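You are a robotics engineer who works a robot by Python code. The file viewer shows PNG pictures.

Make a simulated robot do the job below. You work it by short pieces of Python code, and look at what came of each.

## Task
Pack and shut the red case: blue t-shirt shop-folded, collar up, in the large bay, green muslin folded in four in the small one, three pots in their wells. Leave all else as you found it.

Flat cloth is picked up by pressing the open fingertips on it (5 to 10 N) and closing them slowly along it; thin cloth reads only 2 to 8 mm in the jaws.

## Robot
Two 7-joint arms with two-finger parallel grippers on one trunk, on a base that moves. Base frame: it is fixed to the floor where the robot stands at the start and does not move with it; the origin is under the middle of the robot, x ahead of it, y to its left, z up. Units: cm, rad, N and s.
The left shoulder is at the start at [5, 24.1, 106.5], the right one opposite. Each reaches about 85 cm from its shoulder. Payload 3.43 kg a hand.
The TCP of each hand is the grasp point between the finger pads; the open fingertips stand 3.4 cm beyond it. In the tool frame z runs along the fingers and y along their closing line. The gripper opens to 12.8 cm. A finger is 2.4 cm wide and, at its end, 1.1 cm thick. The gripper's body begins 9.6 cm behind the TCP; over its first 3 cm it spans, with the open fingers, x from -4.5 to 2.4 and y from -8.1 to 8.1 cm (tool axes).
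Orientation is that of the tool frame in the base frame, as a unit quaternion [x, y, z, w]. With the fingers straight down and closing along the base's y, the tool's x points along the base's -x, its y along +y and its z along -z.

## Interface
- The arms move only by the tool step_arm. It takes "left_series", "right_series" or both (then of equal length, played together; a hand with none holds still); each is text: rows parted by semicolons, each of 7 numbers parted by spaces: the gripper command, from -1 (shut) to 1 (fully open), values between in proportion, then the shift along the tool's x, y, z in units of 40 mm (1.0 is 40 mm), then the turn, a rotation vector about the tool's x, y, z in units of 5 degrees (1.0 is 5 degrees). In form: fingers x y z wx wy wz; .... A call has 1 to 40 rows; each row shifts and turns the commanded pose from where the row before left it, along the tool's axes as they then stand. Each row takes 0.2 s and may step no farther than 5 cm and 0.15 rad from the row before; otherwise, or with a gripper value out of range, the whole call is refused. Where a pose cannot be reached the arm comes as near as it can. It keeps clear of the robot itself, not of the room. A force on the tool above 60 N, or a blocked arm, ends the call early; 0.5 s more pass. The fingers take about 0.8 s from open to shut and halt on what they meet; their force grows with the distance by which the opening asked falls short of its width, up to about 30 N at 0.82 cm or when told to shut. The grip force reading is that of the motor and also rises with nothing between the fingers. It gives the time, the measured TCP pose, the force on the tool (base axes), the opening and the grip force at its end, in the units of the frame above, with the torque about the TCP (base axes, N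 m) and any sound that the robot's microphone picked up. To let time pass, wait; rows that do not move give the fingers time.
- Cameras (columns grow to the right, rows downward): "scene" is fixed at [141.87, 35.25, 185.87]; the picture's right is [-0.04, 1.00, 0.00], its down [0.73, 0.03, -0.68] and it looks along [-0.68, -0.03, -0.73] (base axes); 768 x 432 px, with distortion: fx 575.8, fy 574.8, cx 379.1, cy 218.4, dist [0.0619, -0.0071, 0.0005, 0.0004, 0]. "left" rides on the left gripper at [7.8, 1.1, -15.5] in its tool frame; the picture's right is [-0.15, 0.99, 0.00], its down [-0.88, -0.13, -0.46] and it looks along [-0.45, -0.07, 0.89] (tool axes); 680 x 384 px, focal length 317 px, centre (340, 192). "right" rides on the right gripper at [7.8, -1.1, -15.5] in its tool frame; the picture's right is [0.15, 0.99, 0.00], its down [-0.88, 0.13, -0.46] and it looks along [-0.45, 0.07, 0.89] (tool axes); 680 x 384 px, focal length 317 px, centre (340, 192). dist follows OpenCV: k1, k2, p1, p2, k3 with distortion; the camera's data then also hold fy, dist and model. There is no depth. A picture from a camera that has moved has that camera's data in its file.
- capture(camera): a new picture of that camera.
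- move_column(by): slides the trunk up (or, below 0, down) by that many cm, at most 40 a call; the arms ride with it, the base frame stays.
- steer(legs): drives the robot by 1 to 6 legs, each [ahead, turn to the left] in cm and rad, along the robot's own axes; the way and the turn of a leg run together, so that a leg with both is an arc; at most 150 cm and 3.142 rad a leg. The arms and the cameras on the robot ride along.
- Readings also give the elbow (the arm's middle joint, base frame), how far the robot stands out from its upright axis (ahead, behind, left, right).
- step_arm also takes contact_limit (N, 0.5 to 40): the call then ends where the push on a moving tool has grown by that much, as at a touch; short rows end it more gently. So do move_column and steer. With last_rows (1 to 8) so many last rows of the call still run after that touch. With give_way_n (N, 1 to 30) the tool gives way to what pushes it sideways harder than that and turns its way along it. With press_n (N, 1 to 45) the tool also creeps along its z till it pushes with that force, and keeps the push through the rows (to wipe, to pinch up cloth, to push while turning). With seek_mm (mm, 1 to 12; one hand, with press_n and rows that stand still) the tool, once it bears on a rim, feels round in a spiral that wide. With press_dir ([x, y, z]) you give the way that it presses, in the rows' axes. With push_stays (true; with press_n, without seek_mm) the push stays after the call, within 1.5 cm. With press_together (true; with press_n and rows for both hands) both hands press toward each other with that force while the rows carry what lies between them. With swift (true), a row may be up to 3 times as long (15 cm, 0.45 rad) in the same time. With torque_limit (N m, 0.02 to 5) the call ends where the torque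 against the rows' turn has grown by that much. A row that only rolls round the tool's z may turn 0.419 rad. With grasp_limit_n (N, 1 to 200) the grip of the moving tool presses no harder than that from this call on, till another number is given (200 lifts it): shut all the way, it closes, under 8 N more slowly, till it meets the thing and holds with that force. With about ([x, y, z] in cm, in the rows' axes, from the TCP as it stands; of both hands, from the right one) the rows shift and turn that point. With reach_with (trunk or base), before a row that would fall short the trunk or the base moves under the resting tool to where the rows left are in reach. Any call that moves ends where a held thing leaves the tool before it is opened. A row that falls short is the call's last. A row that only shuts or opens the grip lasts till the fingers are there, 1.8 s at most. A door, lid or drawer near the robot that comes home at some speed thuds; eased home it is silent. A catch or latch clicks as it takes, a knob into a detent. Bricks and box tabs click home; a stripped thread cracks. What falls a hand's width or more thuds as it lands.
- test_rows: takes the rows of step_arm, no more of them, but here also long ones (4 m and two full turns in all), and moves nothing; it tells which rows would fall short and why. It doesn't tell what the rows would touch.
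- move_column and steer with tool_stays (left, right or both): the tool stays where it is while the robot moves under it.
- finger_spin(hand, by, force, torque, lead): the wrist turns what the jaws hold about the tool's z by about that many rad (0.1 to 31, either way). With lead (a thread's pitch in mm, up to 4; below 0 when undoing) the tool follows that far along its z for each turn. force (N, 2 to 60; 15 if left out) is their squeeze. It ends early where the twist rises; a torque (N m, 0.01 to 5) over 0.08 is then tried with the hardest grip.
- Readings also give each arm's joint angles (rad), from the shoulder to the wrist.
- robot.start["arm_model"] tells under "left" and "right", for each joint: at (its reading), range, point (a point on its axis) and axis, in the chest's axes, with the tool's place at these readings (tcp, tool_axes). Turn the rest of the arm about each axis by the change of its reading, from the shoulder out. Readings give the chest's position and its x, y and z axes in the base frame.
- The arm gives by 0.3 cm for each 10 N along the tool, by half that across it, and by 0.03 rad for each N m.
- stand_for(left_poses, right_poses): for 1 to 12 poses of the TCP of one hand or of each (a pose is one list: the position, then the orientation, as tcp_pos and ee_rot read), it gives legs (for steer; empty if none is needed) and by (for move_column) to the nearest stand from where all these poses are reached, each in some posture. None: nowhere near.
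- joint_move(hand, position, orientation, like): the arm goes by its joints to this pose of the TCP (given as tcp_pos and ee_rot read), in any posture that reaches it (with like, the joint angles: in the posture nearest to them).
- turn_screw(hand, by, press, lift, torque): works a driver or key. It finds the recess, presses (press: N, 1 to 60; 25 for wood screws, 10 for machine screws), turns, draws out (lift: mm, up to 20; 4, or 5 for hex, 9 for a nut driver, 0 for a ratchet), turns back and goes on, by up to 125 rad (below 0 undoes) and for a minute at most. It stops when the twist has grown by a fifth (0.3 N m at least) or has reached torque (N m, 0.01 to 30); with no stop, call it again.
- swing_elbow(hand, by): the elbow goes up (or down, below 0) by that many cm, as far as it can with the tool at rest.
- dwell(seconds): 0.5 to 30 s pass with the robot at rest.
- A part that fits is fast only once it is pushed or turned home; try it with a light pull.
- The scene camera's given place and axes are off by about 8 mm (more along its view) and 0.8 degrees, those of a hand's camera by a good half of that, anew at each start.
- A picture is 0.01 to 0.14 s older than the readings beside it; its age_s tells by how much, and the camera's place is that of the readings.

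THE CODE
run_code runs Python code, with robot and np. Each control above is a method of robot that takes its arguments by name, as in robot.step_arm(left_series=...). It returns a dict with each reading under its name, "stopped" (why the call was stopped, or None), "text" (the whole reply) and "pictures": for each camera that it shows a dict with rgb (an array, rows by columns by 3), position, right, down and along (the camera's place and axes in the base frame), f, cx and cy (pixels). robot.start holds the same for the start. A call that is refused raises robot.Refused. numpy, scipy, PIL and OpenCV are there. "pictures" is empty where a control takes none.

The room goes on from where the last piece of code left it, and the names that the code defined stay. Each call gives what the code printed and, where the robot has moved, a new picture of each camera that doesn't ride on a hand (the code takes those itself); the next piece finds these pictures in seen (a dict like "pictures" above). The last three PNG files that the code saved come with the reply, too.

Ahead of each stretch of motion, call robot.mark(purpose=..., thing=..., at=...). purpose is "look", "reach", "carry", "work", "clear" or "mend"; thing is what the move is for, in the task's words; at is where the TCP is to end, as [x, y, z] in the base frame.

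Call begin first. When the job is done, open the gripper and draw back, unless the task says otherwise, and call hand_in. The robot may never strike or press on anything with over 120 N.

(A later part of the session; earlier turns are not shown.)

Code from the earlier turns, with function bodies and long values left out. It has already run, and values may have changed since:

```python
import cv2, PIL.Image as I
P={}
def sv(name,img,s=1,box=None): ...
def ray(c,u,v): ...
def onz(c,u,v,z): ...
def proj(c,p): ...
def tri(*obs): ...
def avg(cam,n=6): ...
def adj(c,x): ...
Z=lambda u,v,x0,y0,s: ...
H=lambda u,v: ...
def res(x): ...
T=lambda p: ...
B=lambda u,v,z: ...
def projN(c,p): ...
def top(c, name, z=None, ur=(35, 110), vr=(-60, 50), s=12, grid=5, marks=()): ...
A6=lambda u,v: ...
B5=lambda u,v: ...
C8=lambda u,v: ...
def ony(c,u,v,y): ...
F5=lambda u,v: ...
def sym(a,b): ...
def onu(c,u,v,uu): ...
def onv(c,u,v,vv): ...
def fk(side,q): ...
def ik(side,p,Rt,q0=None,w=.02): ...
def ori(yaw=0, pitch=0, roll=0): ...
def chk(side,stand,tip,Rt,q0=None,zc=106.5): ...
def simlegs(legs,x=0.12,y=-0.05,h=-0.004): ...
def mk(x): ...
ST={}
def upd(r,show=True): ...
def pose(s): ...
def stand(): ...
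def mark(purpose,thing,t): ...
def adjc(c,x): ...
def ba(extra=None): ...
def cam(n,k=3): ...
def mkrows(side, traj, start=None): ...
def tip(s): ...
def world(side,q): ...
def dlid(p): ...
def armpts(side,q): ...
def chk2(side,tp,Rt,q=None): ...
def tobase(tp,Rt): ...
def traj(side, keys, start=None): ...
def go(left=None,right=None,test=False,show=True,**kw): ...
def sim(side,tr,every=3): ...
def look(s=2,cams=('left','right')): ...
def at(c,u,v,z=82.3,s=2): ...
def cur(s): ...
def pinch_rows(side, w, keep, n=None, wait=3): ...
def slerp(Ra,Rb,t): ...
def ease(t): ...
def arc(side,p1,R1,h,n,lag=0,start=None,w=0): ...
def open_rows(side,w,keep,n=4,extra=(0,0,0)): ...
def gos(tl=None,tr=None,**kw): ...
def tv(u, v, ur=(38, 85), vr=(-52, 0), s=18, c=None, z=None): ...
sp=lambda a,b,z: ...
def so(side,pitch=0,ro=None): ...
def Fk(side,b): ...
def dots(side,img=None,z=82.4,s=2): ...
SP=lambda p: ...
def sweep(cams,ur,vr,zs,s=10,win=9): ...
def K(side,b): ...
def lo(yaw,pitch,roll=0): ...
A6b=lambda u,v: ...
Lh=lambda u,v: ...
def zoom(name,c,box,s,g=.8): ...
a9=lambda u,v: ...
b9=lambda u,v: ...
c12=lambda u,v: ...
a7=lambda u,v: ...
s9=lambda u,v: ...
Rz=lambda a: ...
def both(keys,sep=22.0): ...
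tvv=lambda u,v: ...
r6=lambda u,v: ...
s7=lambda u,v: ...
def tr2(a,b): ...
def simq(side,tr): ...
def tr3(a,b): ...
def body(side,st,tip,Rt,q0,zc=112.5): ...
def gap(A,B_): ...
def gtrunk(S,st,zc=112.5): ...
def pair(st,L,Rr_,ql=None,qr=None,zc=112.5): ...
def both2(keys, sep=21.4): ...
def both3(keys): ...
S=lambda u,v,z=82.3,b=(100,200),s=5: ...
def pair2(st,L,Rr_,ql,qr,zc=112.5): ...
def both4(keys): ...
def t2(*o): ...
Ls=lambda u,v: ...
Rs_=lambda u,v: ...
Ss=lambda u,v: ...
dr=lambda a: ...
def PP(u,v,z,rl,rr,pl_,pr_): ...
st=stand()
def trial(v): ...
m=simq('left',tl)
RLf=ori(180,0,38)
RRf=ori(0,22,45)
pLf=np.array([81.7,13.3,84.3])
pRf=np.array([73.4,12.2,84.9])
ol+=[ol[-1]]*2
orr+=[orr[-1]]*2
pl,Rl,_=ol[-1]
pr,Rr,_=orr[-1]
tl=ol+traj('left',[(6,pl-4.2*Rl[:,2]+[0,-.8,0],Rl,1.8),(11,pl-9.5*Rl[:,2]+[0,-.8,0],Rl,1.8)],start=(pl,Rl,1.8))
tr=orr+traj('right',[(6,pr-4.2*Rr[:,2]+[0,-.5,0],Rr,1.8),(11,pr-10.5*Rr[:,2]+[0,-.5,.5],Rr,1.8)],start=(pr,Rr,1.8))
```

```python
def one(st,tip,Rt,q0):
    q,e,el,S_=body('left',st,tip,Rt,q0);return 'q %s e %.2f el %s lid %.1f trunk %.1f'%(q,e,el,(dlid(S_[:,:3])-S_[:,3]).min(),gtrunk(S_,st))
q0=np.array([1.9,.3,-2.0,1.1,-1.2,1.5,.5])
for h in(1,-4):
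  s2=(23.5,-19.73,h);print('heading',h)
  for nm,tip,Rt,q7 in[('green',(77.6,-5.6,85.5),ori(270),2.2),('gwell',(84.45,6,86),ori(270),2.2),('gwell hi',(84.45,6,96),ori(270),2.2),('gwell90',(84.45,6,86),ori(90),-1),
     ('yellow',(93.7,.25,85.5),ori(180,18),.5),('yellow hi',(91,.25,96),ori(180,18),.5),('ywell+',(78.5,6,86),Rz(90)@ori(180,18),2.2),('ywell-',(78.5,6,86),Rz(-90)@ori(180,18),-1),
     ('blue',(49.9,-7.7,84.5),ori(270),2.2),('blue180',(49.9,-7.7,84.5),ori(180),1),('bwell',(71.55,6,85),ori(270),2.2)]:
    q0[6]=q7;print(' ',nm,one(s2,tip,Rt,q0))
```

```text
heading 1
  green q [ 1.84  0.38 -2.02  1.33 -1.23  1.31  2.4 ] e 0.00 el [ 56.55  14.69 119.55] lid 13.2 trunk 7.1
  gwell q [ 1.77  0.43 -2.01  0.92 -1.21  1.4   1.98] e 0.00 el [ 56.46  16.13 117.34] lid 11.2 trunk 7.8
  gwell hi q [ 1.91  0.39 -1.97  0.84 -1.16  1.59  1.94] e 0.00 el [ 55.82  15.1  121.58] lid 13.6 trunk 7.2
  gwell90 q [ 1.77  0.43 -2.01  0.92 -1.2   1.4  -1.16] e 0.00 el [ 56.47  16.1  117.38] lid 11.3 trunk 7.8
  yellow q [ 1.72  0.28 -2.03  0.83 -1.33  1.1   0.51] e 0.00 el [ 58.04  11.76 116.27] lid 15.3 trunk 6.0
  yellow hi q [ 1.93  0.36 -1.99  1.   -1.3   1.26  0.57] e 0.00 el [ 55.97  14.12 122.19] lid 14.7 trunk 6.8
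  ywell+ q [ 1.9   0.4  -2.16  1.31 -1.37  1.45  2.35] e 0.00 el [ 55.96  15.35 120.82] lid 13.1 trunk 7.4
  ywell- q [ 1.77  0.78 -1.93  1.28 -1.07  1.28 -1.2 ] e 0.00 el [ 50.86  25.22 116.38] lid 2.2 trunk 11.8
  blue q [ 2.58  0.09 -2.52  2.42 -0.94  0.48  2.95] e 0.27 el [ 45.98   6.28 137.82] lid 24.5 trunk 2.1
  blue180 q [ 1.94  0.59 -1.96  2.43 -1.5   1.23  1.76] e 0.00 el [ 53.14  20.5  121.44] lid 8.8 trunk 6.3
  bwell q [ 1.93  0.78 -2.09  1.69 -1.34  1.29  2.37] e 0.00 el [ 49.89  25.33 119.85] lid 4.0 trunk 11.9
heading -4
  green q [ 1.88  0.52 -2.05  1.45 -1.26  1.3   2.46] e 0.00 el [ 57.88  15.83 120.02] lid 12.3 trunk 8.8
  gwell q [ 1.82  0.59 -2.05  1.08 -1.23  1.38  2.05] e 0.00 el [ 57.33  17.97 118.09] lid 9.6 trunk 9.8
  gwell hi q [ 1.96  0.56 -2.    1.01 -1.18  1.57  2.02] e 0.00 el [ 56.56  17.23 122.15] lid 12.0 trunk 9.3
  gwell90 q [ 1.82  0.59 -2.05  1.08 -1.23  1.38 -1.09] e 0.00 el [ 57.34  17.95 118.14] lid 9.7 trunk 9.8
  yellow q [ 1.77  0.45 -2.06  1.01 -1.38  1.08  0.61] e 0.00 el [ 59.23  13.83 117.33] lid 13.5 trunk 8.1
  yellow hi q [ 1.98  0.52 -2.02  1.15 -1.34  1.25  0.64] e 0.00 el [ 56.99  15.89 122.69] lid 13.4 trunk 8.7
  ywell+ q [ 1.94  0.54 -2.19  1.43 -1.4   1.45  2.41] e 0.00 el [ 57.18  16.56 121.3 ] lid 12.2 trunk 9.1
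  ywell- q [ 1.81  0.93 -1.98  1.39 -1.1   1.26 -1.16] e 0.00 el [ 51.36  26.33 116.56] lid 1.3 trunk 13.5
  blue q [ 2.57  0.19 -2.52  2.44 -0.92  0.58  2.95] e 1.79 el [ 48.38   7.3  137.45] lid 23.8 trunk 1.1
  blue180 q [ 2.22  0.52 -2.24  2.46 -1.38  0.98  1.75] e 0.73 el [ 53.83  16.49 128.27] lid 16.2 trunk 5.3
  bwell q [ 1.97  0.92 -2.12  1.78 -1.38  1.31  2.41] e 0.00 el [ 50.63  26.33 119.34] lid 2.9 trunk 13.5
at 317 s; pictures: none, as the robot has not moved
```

```python
st=stand()
for ln in(0,10):
  Rw=ori(270,0,ln)
  for th in(-90,-60,-30):
    q0[6]=1.5;print(ln,th,one(st,(49.9,-7.7,84.5),Rz(th)@Rw,q0))
  q0[6]=2;print(ln,'well',one(st,(71.55,6,85),Rw,q0));print(ln,'well hi',one(st,(71.55,6,95),Rw,q0))
print(cur('right'))
```

```text
0 -90 q [ 1.9   0.42 -1.9   2.29 -1.47  1.23  1.62] e 0.00 el [ 49.19  20.76 121.19] lid 8.5 trunk 7.2
0 -60 q [ 1.92  0.41 -1.92  2.29 -1.45  1.21  2.14] e 0.00 el [ 49.1   20.54 121.8 ] lid 9.0 trunk 6.4
0 -30 q [ 1.95  0.4  -1.94  2.29 -1.44  1.18  2.66] e 0.00 el [ 48.99  20.25 122.57] lid 9.7 trunk 4.3
0 well q [ 1.87  0.5  -2.04  1.49 -1.27  1.28  2.26] e 0.00 el [ 48.05  22.99 119.97] lid 5.9 trunk 8.6
0 well hi q [ 2.03  0.5  -1.97  1.44 -1.15  1.47  2.22] e 0.00 el [ 46.59  22.63 124.22] lid 9.0 trunk 8.4
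10 -90 q [ 1.89  0.4  -1.89  2.44 -1.7   1.27  1.85] e 0.00 el [ 49.48  20.35 121.07] lid 8.7 trunk 3.3
10 -60 q [ 1.91  0.31 -1.89  2.37 -1.62  1.32  2.38] e 0.00 el [ 50.68  17.6  121.9 ] lid 11.5 trunk 3.4
10 -30 q [ 1.97  0.23 -1.93  2.29 -1.49  1.29  2.84] e 0.00 el [ 50.97  15.34 123.68] lid 14.4 trunk 2.6
10 well q [ 1.9   0.38 -2.09  1.48 -1.34  1.35  2.38] e 0.00 el [ 49.81  19.78 121.1 ] lid 9.2 trunk 7.1
10 well hi q [ 2.06  0.38 -2.02  1.43 -1.21  1.52  2.3 ] e 0.00 el [ 47.99  19.58 125.56] lid 12.1 trunk 6.9
(array([69.52,  5.24, 92.78]), array([[-0.92,  0.  ,  0.38],
       [ 0.27,  0.71,  0.65],
       [-0.27,  0.71, -0.65]]))
at 317 s; pictures: none, as the robot has not moved
```

```python
RBW=ori(270,0,5);RB=Rz(-75)@RBW
pl,Rl=cur('left');pr,Rr=cur('right')
tr=traj('right',[(8,(66.5,-8,97.5),ori(0,22,42),1.8),(18,(66,-32,100),ori(0,22,26),2.5),(26,(66,-42,100),ori(0,22,15),3),(32,(66,-42,100),ori(0,22,15),3)])
tl=traj('left',[(7,(81,5.5,95.5),ori(180,0,34),2),(16,(71,0,97),ori(185,0,18),4),(25,(55,-6,94),slerp(ori(185,0,18),RB,.85),6.6),(32,(49.9,-7.7,89.5),RB,6.6)])
m=simq('left',tl);print(m,simq('right',tr))
print([float(pair2(st,tl[i][:2],tr[i][:2],ST['left_joint angles'],ST['right_joint angles'])['gap']) for i in range(0,32,4)])
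if m[0][0]>10.5:
    mark('reach','blue pot',tl[-1][0]);r=gos(tl,tr,grasp_limit_n=14)
    P['left']=cam('left',6);sv('left',P['left'],2);P['scene']=cam('scene',4);zoom('scene',P['scene'],(320,170,500,340),6)
```

```text
(array([15.07, 16.3 ]), 'left 31 [49.9 -7.7 89.5] [ 1.97  0.43 -1.75  2.34 -1.4   1.35  1.94] 0.0 [ 48.23  20.96 123.31] [15.07 28.84]') (array([43.88, 19.36]), 'right 31 [ 66. -42. 100.] [ 1.65  1.55 -1.15  2.38 -1.41  1.5  -2.04] 0.0 [ 41.16 -72.43 113.53] [74.28 64.4 ]')
[0.0, 1.6, 7.6, 13.4, 16.3, 18.8, 21.9, 23.3]
t 323.8 stopped: None
left tip [49.78 -7.63 89.49] z [ 0.08  0.02 -1.  ] w 6.63 g 0.0 F [ 1.17 -1.11  0.3 ] q [ 1.98  0.44 -1.76  2.35 -1.39  1.34  1.93] el [ 48.08  21.01 123.7 ]
right tip [ 66.14 -41.97  99.99] z [ 0.37  0.24 -0.9 ] w 2.99 g 0.0 F [-0.28  1.73  0.9 ] q [ 1.61  1.54 -1.11  2.38 -1.41  1.5  -2.03] el [ 41.54 -72.5  113.5 ]
  | left joints allow a turn about the tool's z of: [4.887, -1.047]
  | right joints allow a turn about the tool's z of: [4.887, -0.873]
at 324 s; pictures: scene, left.png, scene.png
```

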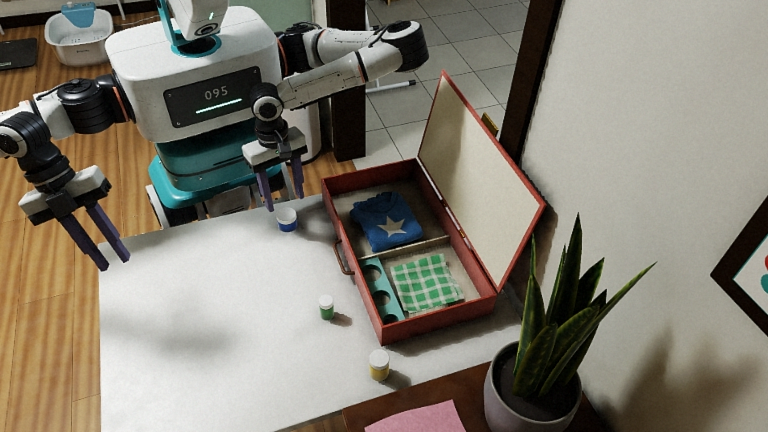

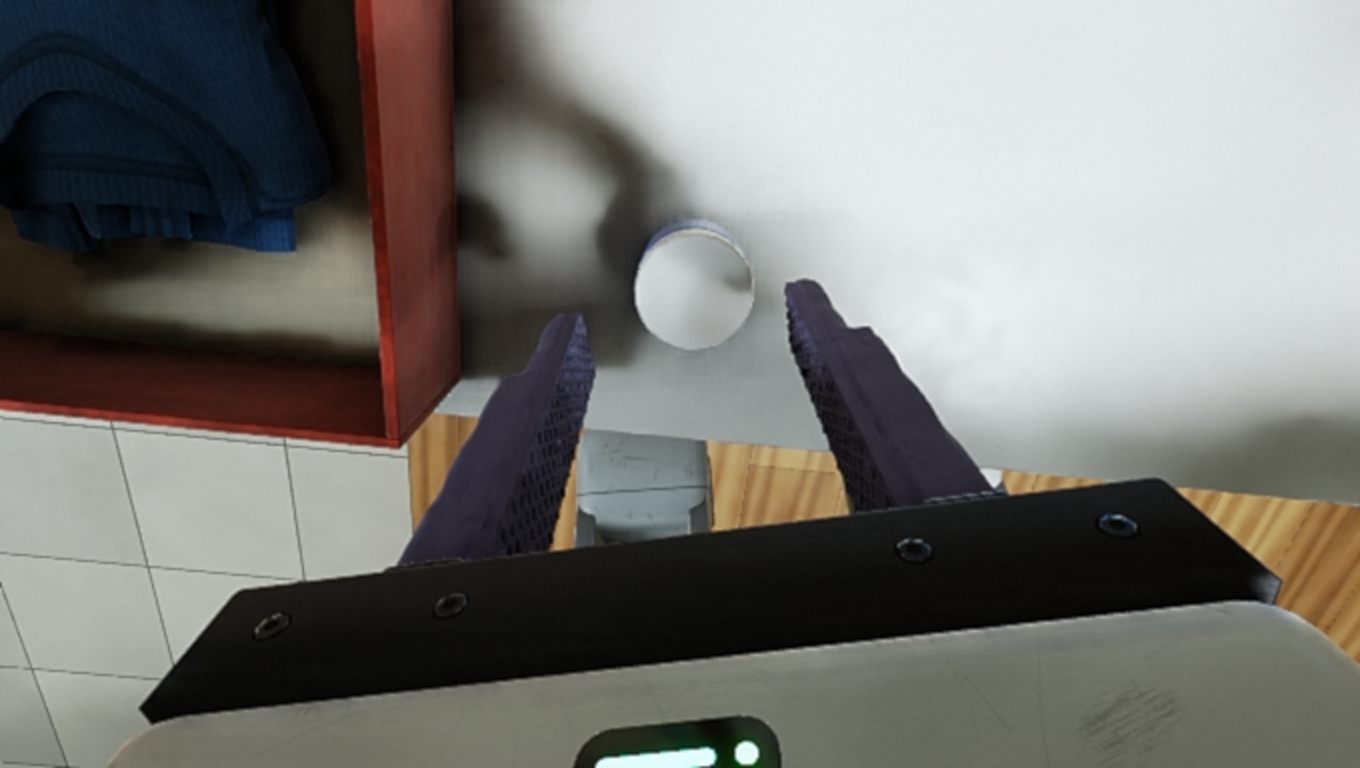

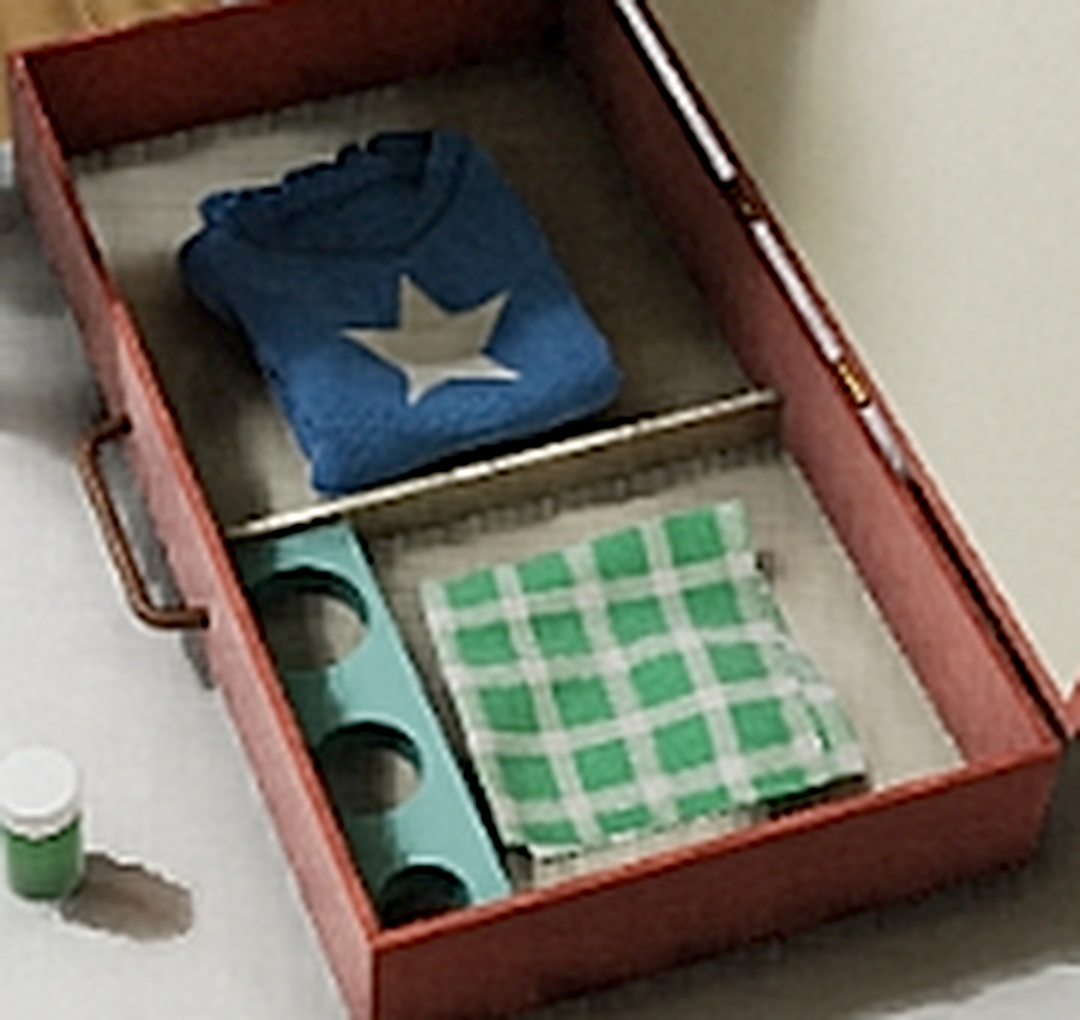

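```python
from scipy.ndimage import map_coordinates,gaussian_filter
from scipy.optimize import minimize
def circ(c,u,v,z,r,a): 
    p=np.array([B(u+r*np.cos(t),v+r*np.sin(t),z) for t in a]);x,y=projN(c,p);return np.c_[x.ravel(),y.ravel()]
def fitc(c,u,v,z,r,a0=0,a1=360,fixr=False,dl=.06):
    im=gaussian_filter(c['rgb'].astype(float),(.6,.6,0));a=np.radians(np.linspace(a0,a1,90))
    def smp(q): return np.stack([map_coordinates(im[...,k],[q[:,1],q[:,0]],order=1) for k in range(3)],1)
    def f(x):
        rr=r if fixr else x[2];return -np.sqrt(np.linalg.norm(smp(circ(c,x[0],x[1],z,rr+dl,a))-smp(circ(c,x[0],x[1],z,rr-dl,a)),axis=1)).mean()
    best=min((minimize(f,[u+du,v+dv,r],method='Nelder-Mead',options=dict(initial_simplex=np.array([u+du,v+dv,r])+np.r_[np.zeros((1,3)),np.eye(3)*.1],xatol=.003,fatol=1e-4)) for du in(-.2,.2) for dv in(-.2,.2)),key=lambda s:s.fun)
    return np.round(best.x,3),round(-best.fun,2)
def over(name,c,cs,s=8,m=25,g=.7):
    a=np.radians(np.arange(0,360,10));qs=[circ(c,*k,a) for k in cs];A=np.vstack(qs)
    x0,y0=np.maximum(0,A.min(0)-m).astype(int);x1,y1=(A.max(0)+m).astype(int)
    im=cv2.resize(c['rgb'][y0:y1,x0:x1],None,fx=s,fy=s,interpolation=cv2.INTER_CUBIC);im=(255*(np.clip(im,0,255)/255.)**g).astype(np.uint8).copy()
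    for q,col in zip(qs,[(255,0,0),(255,0,255),(255,160,0),(0,0,255),(0,200,0)]):
        for p in q: cv2.circle(im,(int((p[0]-x0+.5)*s),int((p[1]-y0+.5)*s)),2,col,-1)
    sv(name,im)
c=P['left']
f1=fitc(c,49.9,-7.7,85.7,2.3);print(f1)
f2=fitc(c,49.9,-7.7,82.1,2.2,-50,60,fixr=True);print(f2)
over('leftz',c,[(*f1[0][:2],85.7,f1[0][2]),(*f1[0][:2],82.1,2.2)],10,18)
over('scenez',P['scene'],[(*f1[0][:2],85.7,f1[0][2]),(*f1[0][:2],82.1,2.2)],16,12)
```

```text
(array([50.01, -7.94,  2.31]), np.float64(7.59))
(array([49.72, -7.95,  2.24]), np.float64(6.53))
at 324 s; pictures: leftz.png, scenez.png
```

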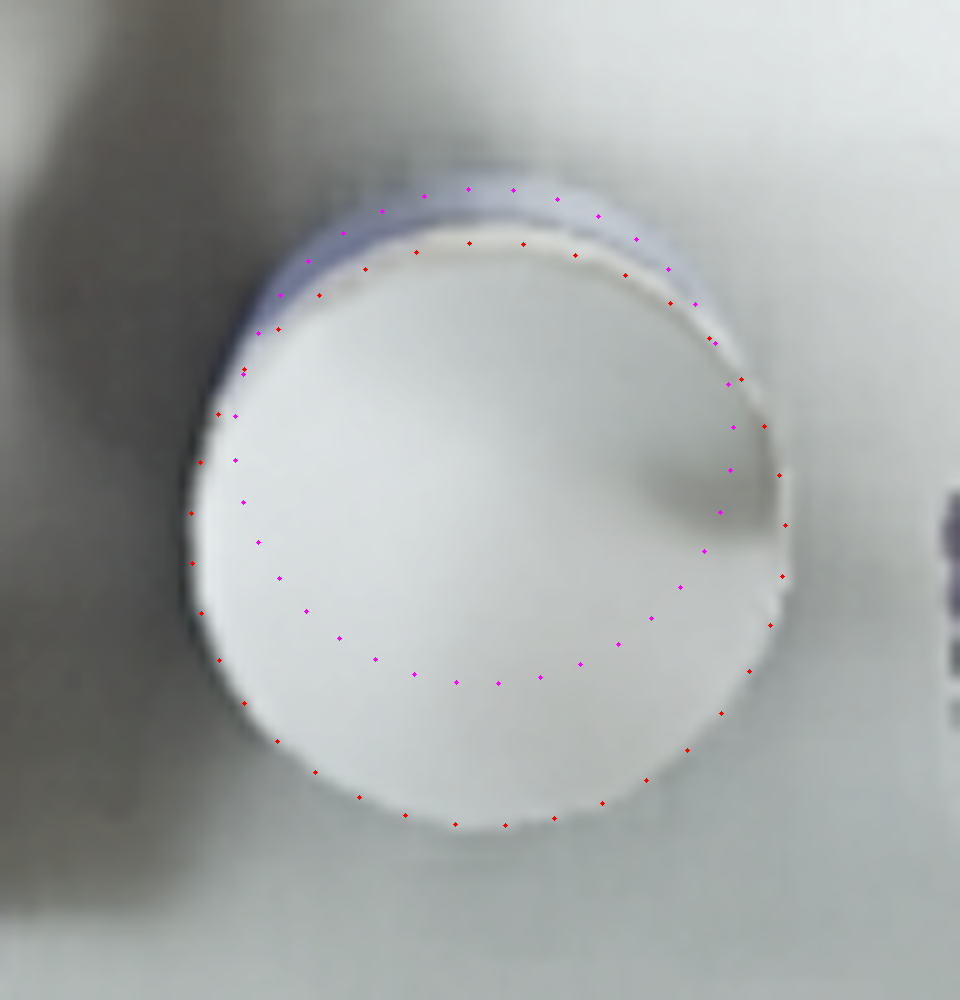

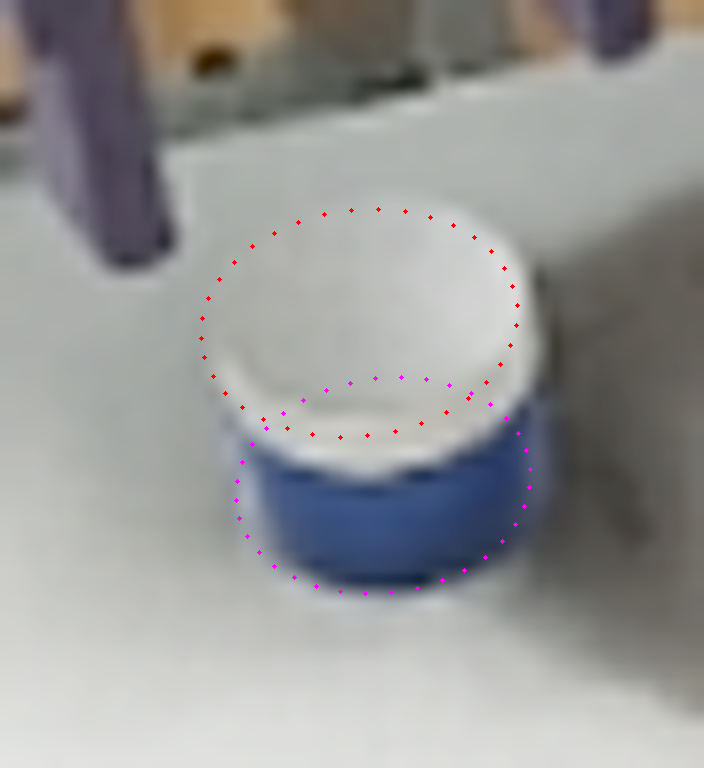

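```python
g=np.array([50.07,-7.85,84.5])
tl=traj('left',[(6,g,RB,5.6)])+[(g,RB,5.0),(g,RB,0),(g,RB,0),(g,RB,0),(g,RB,0)]
mark('reach','blue pot',g);r=gos(tl,None,grasp_limit_n=14)
P['left']=cam('left',6);c=P['left']
f1=fitc(c,50.05,-7.85,86,2.28);print(f1,cur('left')[0])
over('leftz',c,[(*f1[0][:2],86,f1[0][2]),(*f1[0][:2],82.1,2.25)],8,25)
```

```text
t 330.9 stopped: None
left tip [50.49 -8.5  86.  ] z [ 0.12 -0.01 -0.99] w 2.83 g 11.6 F [ 0.29 -6.57 30.5 ] q [ 1.92  0.41 -1.85  2.37 -1.56  1.26  2.  ] el [ 49.15  20.48 122.  ]
right tip [ 66.04 -42.06 100.03] z [ 0.37  0.24 -0.9 ] w 2.99 g 0.0 F [1.24 0.69 1.2 ] q [ 1.61  1.54 -1.11  2.38 -1.41  1.51 -2.03] el [ 41.54 -72.5  113.5 ]
  | left joints allow a turn about the tool's z of: [4.887, -0.873]
(array([49.81, -8.  ,  2.23]), np.float64(3.26)) [50.49 -8.5  86.  ]
at 333 s; pictures: scene, leftz.png
```

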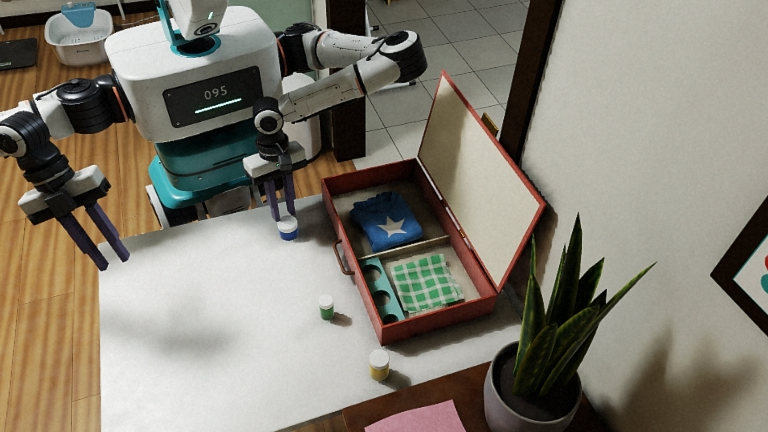

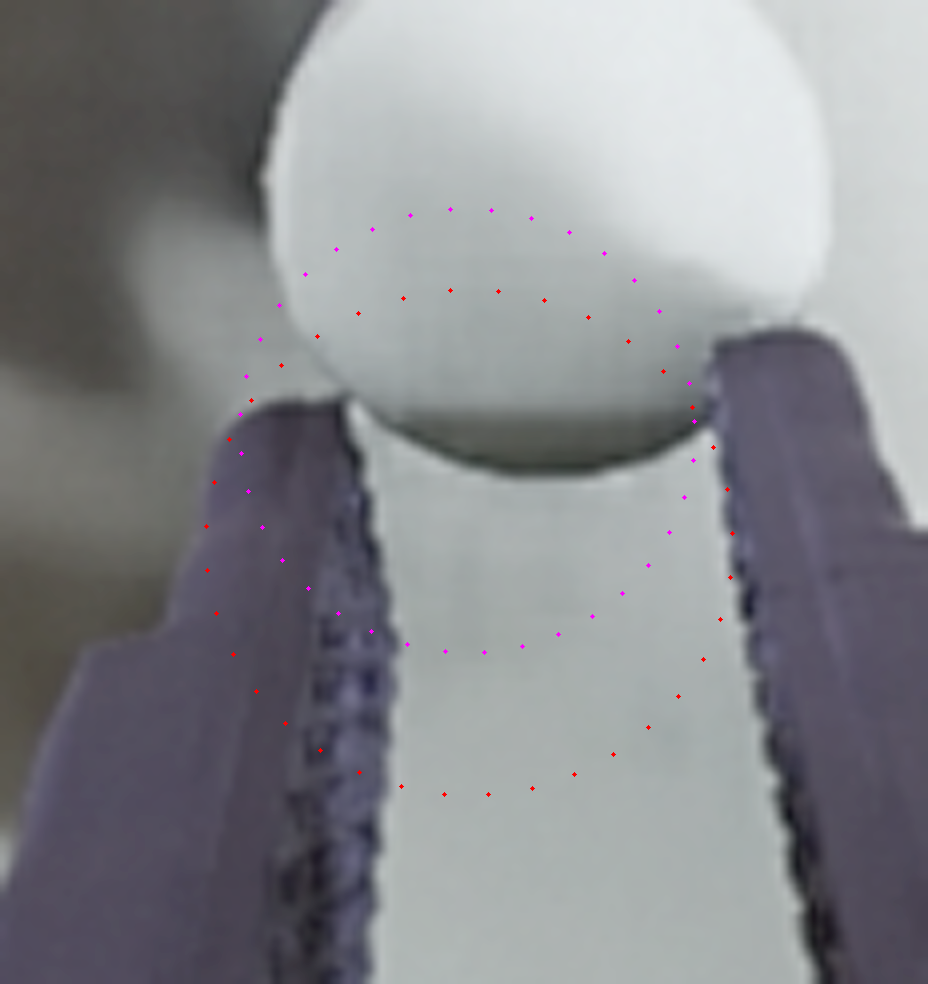

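```python
print(r['text'])
P['left']=cam('left',6);c=P['left'];sv('left',c,2)
f1=fitc(c,52.7,-7.9,86,2.28,-100,100);print(f1)
P['scene']=cam('scene',4);over('scenez',P['scene'],[(*f1[0][:2],86,f1[0][2]),(*f1[0][:2],82.1,2.2)],14,22)
```

```text
time_s: 330.9
left_tcp_pos: [49.68, 10.66, 89.38]
left_ee_rot: [0.948, 0.314, 0.058, 0.002]
left_wrist_force: [2.7, -6.0, 30.5]
left_mean force: [1.79, -5.52, 31.28]
left_ft_torque: [-0.55, -0.56, -0.01]
left_width: 2.83
left_grasp_force: 11.6
left_joint angles: [1.922, 0.415, -1.854, 2.368, -1.557, 1.257, 1.998]
left_elbow: [38.1, 37.2, 122.0]
right_tcp_pos: [76.04, -15.9, 103.08]
right_ee_rot: [-0.16, 0.96, 0.163, 0.16]
right_wrist_force: [0.9, 1.1, 1.2]
right_mean force: [0.92, 1.12, 1.24]
right_ft_torque: [-0.21, 0.34, -0.14]
right_width: 2.99
right_grasp_force: 0.0
right_joint angles: [1.609, 1.538, -1.107, 2.375, -1.412, 1.506, -2.033]
right_elbow: [65.4, -52.0, 113.5]
left joints allow a turn about the tool's z of: [4.887, -0.873]
trunk travel left (down, up): [-29.6, 10.5]
robot x, y, heading: [29.14, -9.64, 0.566]
stands out: [39.0, 28.0, 41.0, 61.0]
chest position: [29.24, -9.86, 112.49]
chest axes: [[0.8441, 0.5361, 0.0017], [-0.5361, 0.8441, 0.0009], [-0.001, -0.0016, 1.0]]
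(array([52.78, -8.32,  2.27]), np.float64(8.12))
at 338 s; pictures: left.png, scenez.png
```

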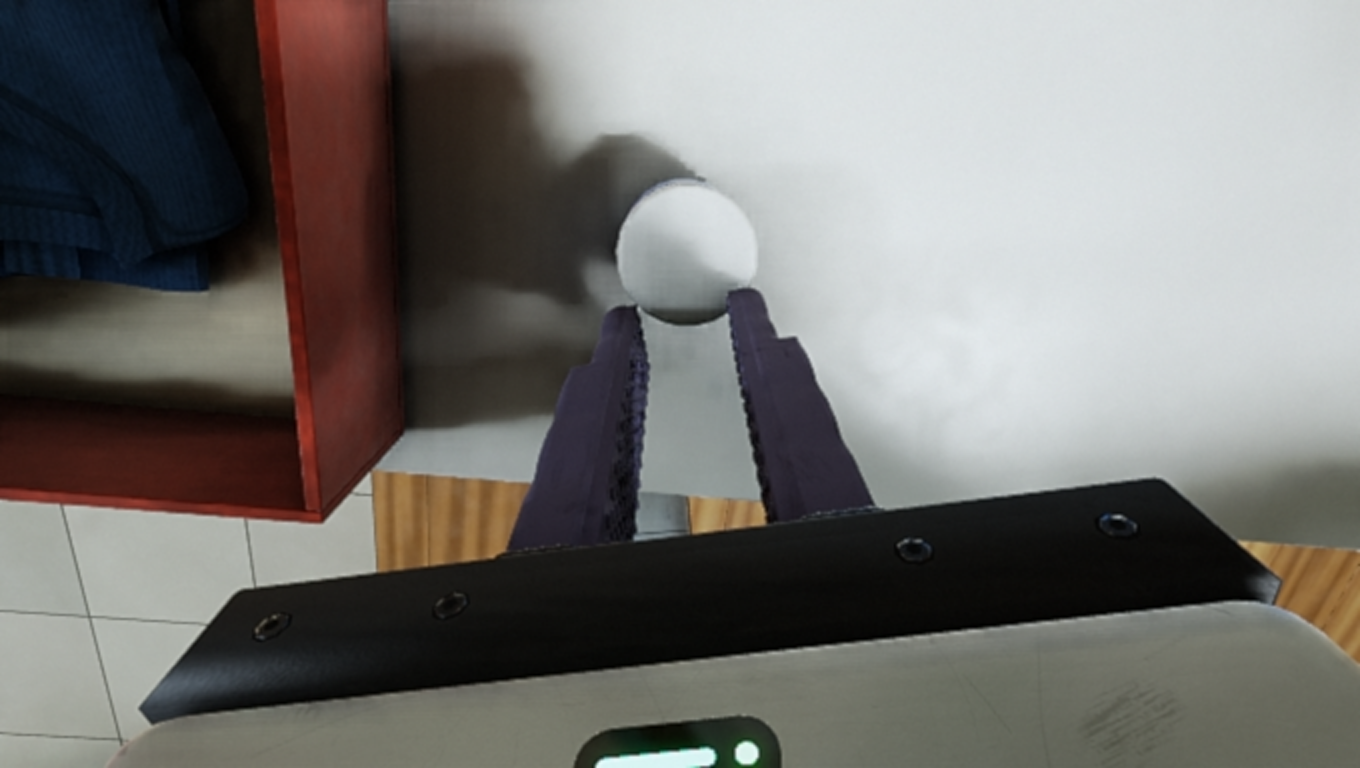

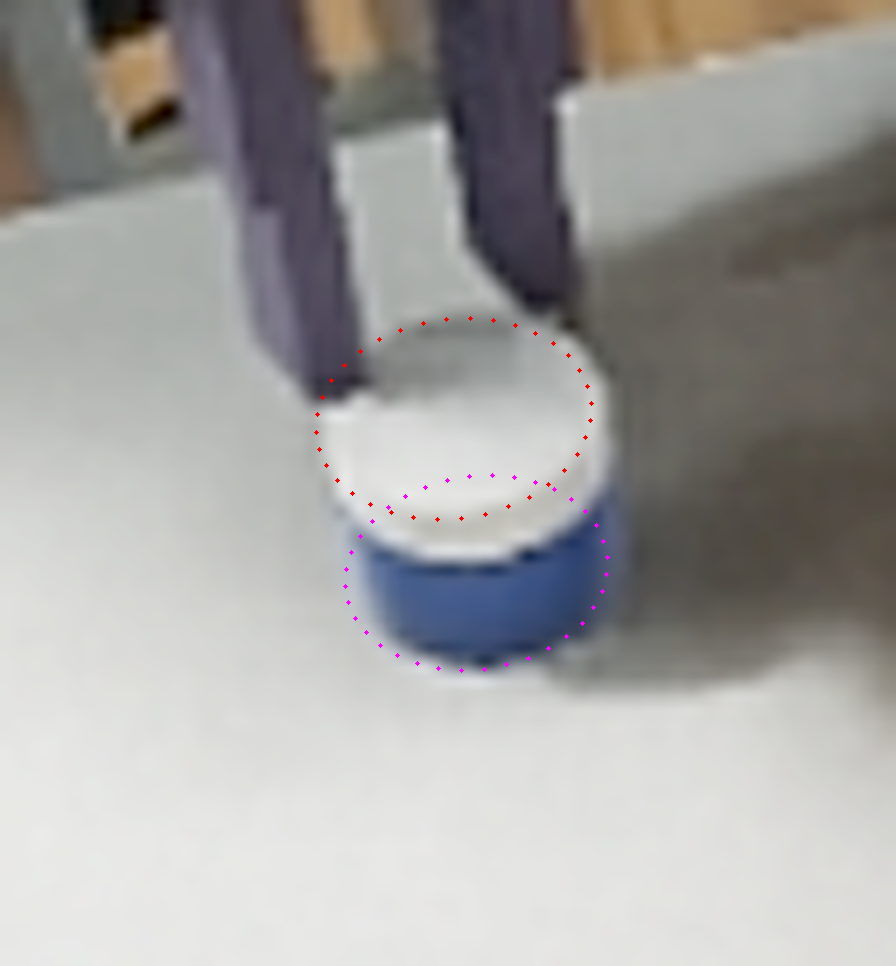

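```python
p,Rm=cur('left')
tl=[(p+[0,0,.3],Rm,3.1),(p+[0,0,.9],Rm,3.2),(p+[0,0,1.7],Rm,3.2),(p+[0,0,2.6],Rm,3.4),(p+[.3,0,3.5],Rm,4.5),(p+[1,-.1,4.2],Rm,6),(p+[1.9,-.3,4.5],Rm,7.4),(p+[2.5,-.4,4.5],Rm,7.4),(p+[2.6,-.4,4.5],Rm,7.4)]
mark('mend','blue pot',(52.8,-8.3,89));r=gos(tl,None)
P['left']=cam('left',6);c=P['left'];sv('left',c,2)
f1=fitc(c,52.7,-8.3,86,2.28);print(f1)
over('leftz',c,[(*f1[0][:2],86,f1[0][2]),(*f1[0][:2],82.1,2.25)],8,25)
```

```text
t 341.0 stopped: None
left tip [52.82 -8.38 89.01] z [ 0.09  0.02 -1.  ] w 7.41 g 0.0 F [-0.33 -0.84 -2.  ] q [ 1.96  0.41 -1.78  2.25 -1.41  1.33  1.86] el [ 48.82  20.18 123.1 ]
right tip [ 66.14 -41.98 100.03] z [ 0.37  0.24 -0.9 ] w 2.99 g 0.0 F [ 0.08 -0.89  0.7 ] q [ 1.61  1.54 -1.1   2.37 -1.41  1.51 -2.03] el [ 41.54 -72.5  113.5 ]
  | left joints allow a turn about the tool's z of: [4.887, -2.443]
(array([52.56, -8.  ,  2.25]), np.float64(7.98))
at 341 s; pictures: scene, left.png, leftz.png
```

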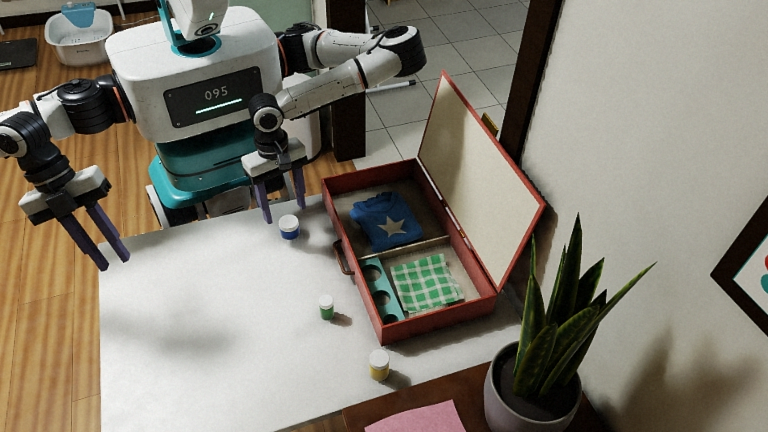

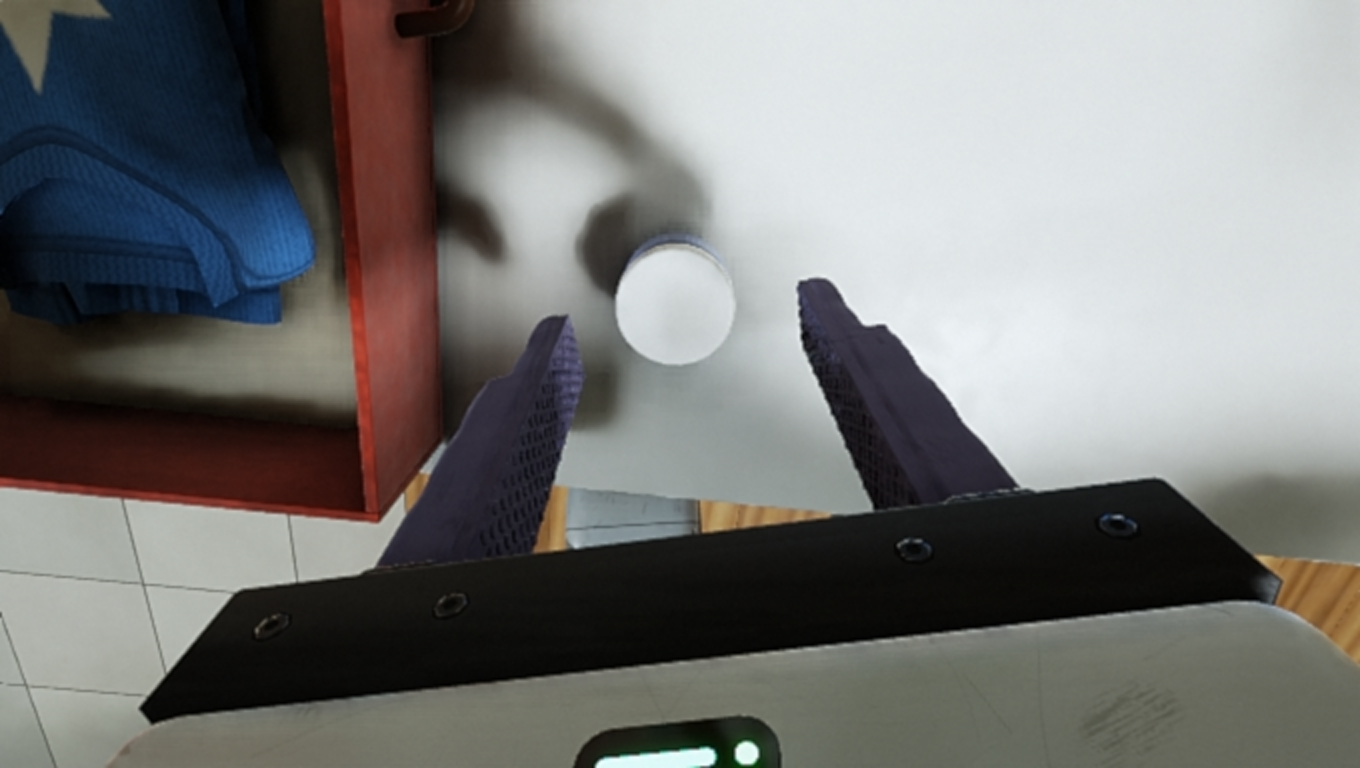

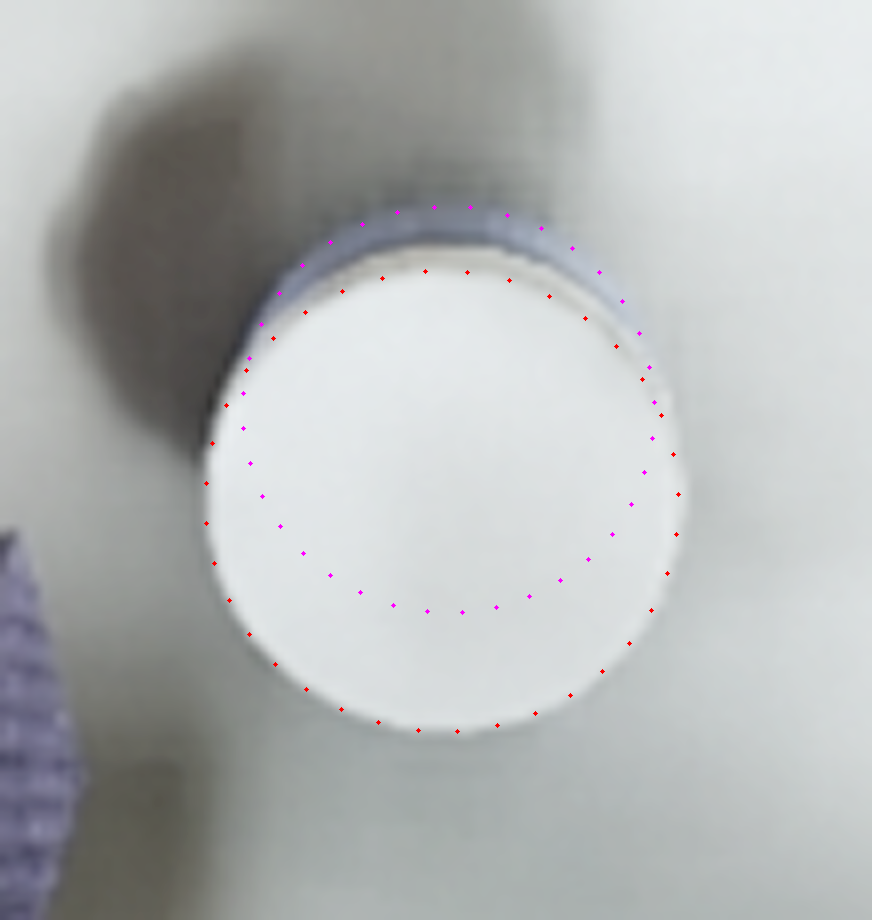

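```python
g=np.array([52.56,-8.03,84.5]);p,Rm=cur('left')
tl=traj('left',[(7,g,Rm,7.4)],start=(p,Rm,7.4))
mark('reach','blue pot',g);r=gos(tl,None,contact_limit=9)
P['left']=cam('left',4);c=P['left'];sv('left',c,2)
f1=fitc(c,52.56,-8.03,86,2.26);print(f1)
```

```text
t 343.4 stopped: None
left tip [52.6  -8.05 84.45] z [ 0.09  0.02 -1.  ] w 7.41 g 0.0 F [-0.39 -0.71 -1.6 ] q [ 1.89  0.39 -1.89  2.27 -1.56  1.26  1.92] el [ 49.88  19.86 121.1 ]
right tip [ 66.14 -41.98 100.  ] z [ 0.37  0.24 -0.9 ] w 2.99 g 0.0 F [ 0.04 -0.98  0.7 ] q [ 1.61  1.54 -1.11  2.38 -1.41  1.51 -2.03] el [ 41.54 -72.5  113.5 ]
  | left joints allow a turn about the tool's z of: [4.887, -1.047]
(array([52.71, -8.04,  2.33]), np.float64(8.13))
at 343 s; pictures: scene, left.png
```

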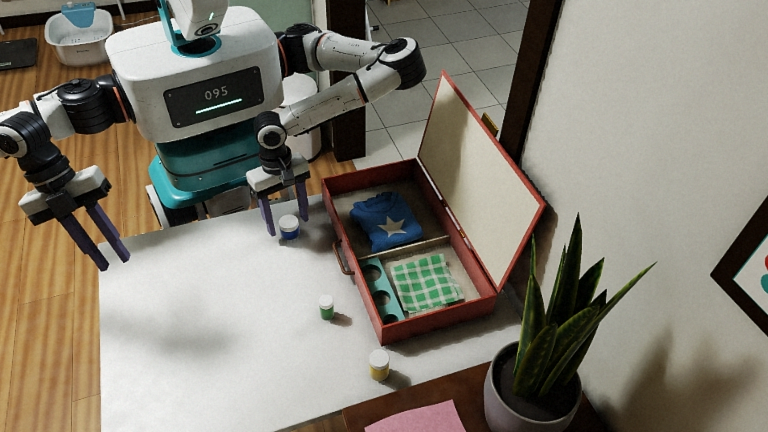

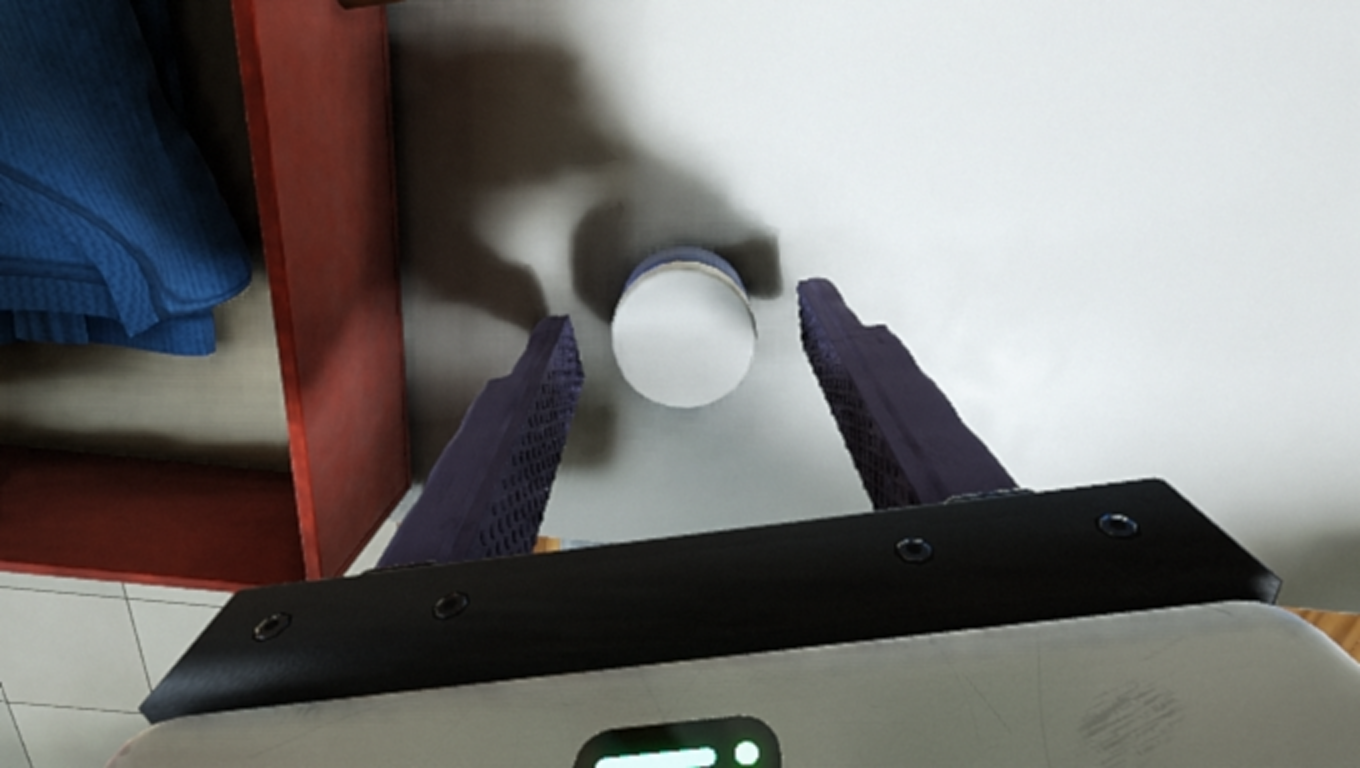

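```python
p,Rm=cur('left')
r=go([(p,Rm,0)]*3,None,grasp_limit_n=14)
P['left']=cam('left',4);c=P['left'];f1=fitc(c,52.65,-8.04,86,2.3);print(f1)
p,Rm=cur('left');offB=Rm.T@(np.array([f1[0][0],f1[0][1],82.1])-p);axB=Rm.T@np.array([0,0,1.]);RG_=Rm.copy();print(offB)
if 4<ST['left_width']<4.8:
    RW=Rz(75)@Rm
    tl=traj('left',[(6,p+[.8,.5,6.5],Rz(8)@Rm,0),(15,(62,-1,95),Rz(45)@Rm,0),(25,(70,5.9,93.5),RW,0)],start=(p,Rm,0))
    m=simq('left',tl);print(m)
    if m[0][0]>10.5:
        mark('carry','blue pot',(71.55,5.9,85));r=gos(tl,None)
        P['left']=cam('left',6);sv('left',P['left'],2)
```

```text
t 345.7 stopped: None
left tip [52.62 -8.   84.46] z [ 0.09  0.02 -1.  ] w 4.52 g 14.4 F [ 0.06 -1.21 -2.1 ] q [ 1.89  0.39 -1.89  2.27 -1.56  1.26  1.91] el [ 49.79  19.9  121.  ]
right tip [ 66.14 -41.98 100.  ] z [ 0.37  0.24 -0.9 ] w 2.99 g 0.0 F [ 0.08 -0.89  0.7 ] q [ 1.61  1.54 -1.11  2.38 -1.41  1.51 -2.03] el [ 41.54 -72.5  113.5 ]
  | left joints allow a turn about the tool's z of: [4.887, -1.047]
(array([52.71, -8.15,  2.36]), np.float64(7.66))
[-0.16  0.17  2.36]
(array([14.04, 18.87]), 'left 24 [70.   5.9 93.5] [ 2.    0.5  -1.94  1.53 -1.25  1.5   2.33] 0.0 [ 46.93  22.6  123.56] [14.04 18.87]')
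t 351.2 stopped: None
left tip [69.89  5.99 93.51] z [ 0.   0.1 -1. ] w 4.52 g 14.9 F [ 1.36 -1.19 -1.2 ] q [ 1.99  0.51 -1.93  1.54 -1.27  1.51  2.34] el [ 47.03  22.72 123.4 ]
right tip [ 66.16 -42.01  99.98] z [ 0.37  0.24 -0.9 ] w 2.99 g 0.0 F [ 0.28 -1.19  0.5 ] q [ 1.61  1.54 -1.11  2.38 -1.41  1.5  -2.04] el [ 41.41 -72.55 113.5 ]
  | left joints allow a turn about the tool's z of: [5.236, -0.698]
at 351 s; pictures: scene, left.png
```

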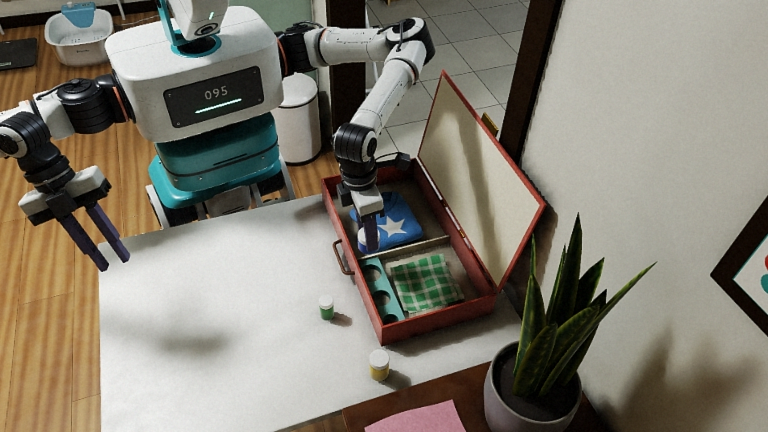

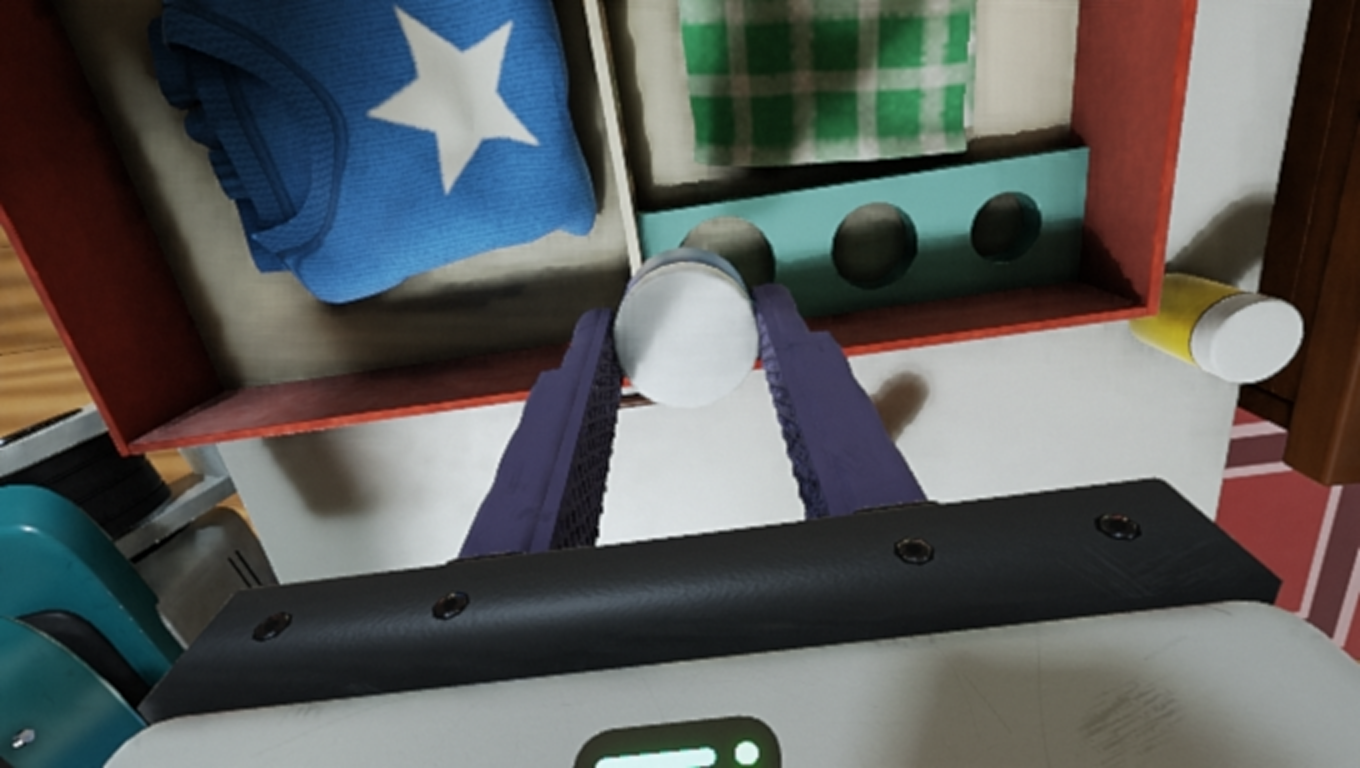

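```python
c=P['left']
w1=fitc(c,71.55,5.9,84.2,2.35,-25,150);w2=fitc(c,78.6,5.9,84.2,1.97);w3=fitc(c,84.55,5.9,84.2,1.57);print(w1,w2,w3)
over('leftz',c,[(*w[0][:2],84.2,w[0][2]) for w in(w1,w2,w3)],5,15,.6)
p,Rm=cur('left');b=p+Rm@offB;print('pot bottom',b,'axis',Rm@axB)
ft=fitc(c,b[0],b[1],b[2]+4.05,2.3);fb=fitc(c,b[0],b[1],b[2],2.28,40,140,fixr=True);print(ft,fb)
over('leftz2',c,[(b[0],b[1],b[2]+4.05,2.3),(b[0],b[1],b[2],2.28)],9,15)
```

```text
(array([71.69,  5.96,  2.38]), np.float64(6.63)) (array([78.67,  5.95,  1.98]), np.float64(6.88)) (array([84.63,  5.95,  1.58]), np.float64(7.13))
pot bottom [70.07  6.05 91.14] axis [-0.   -0.01  1.  ]
(array([69.92,  6.25,  2.27]), np.float64(7.24)) (array([69.59,  5.7 ,  2.27]), np.float64(6.82))
at 351 s; pictures: leftz.png, leftz2.png
```

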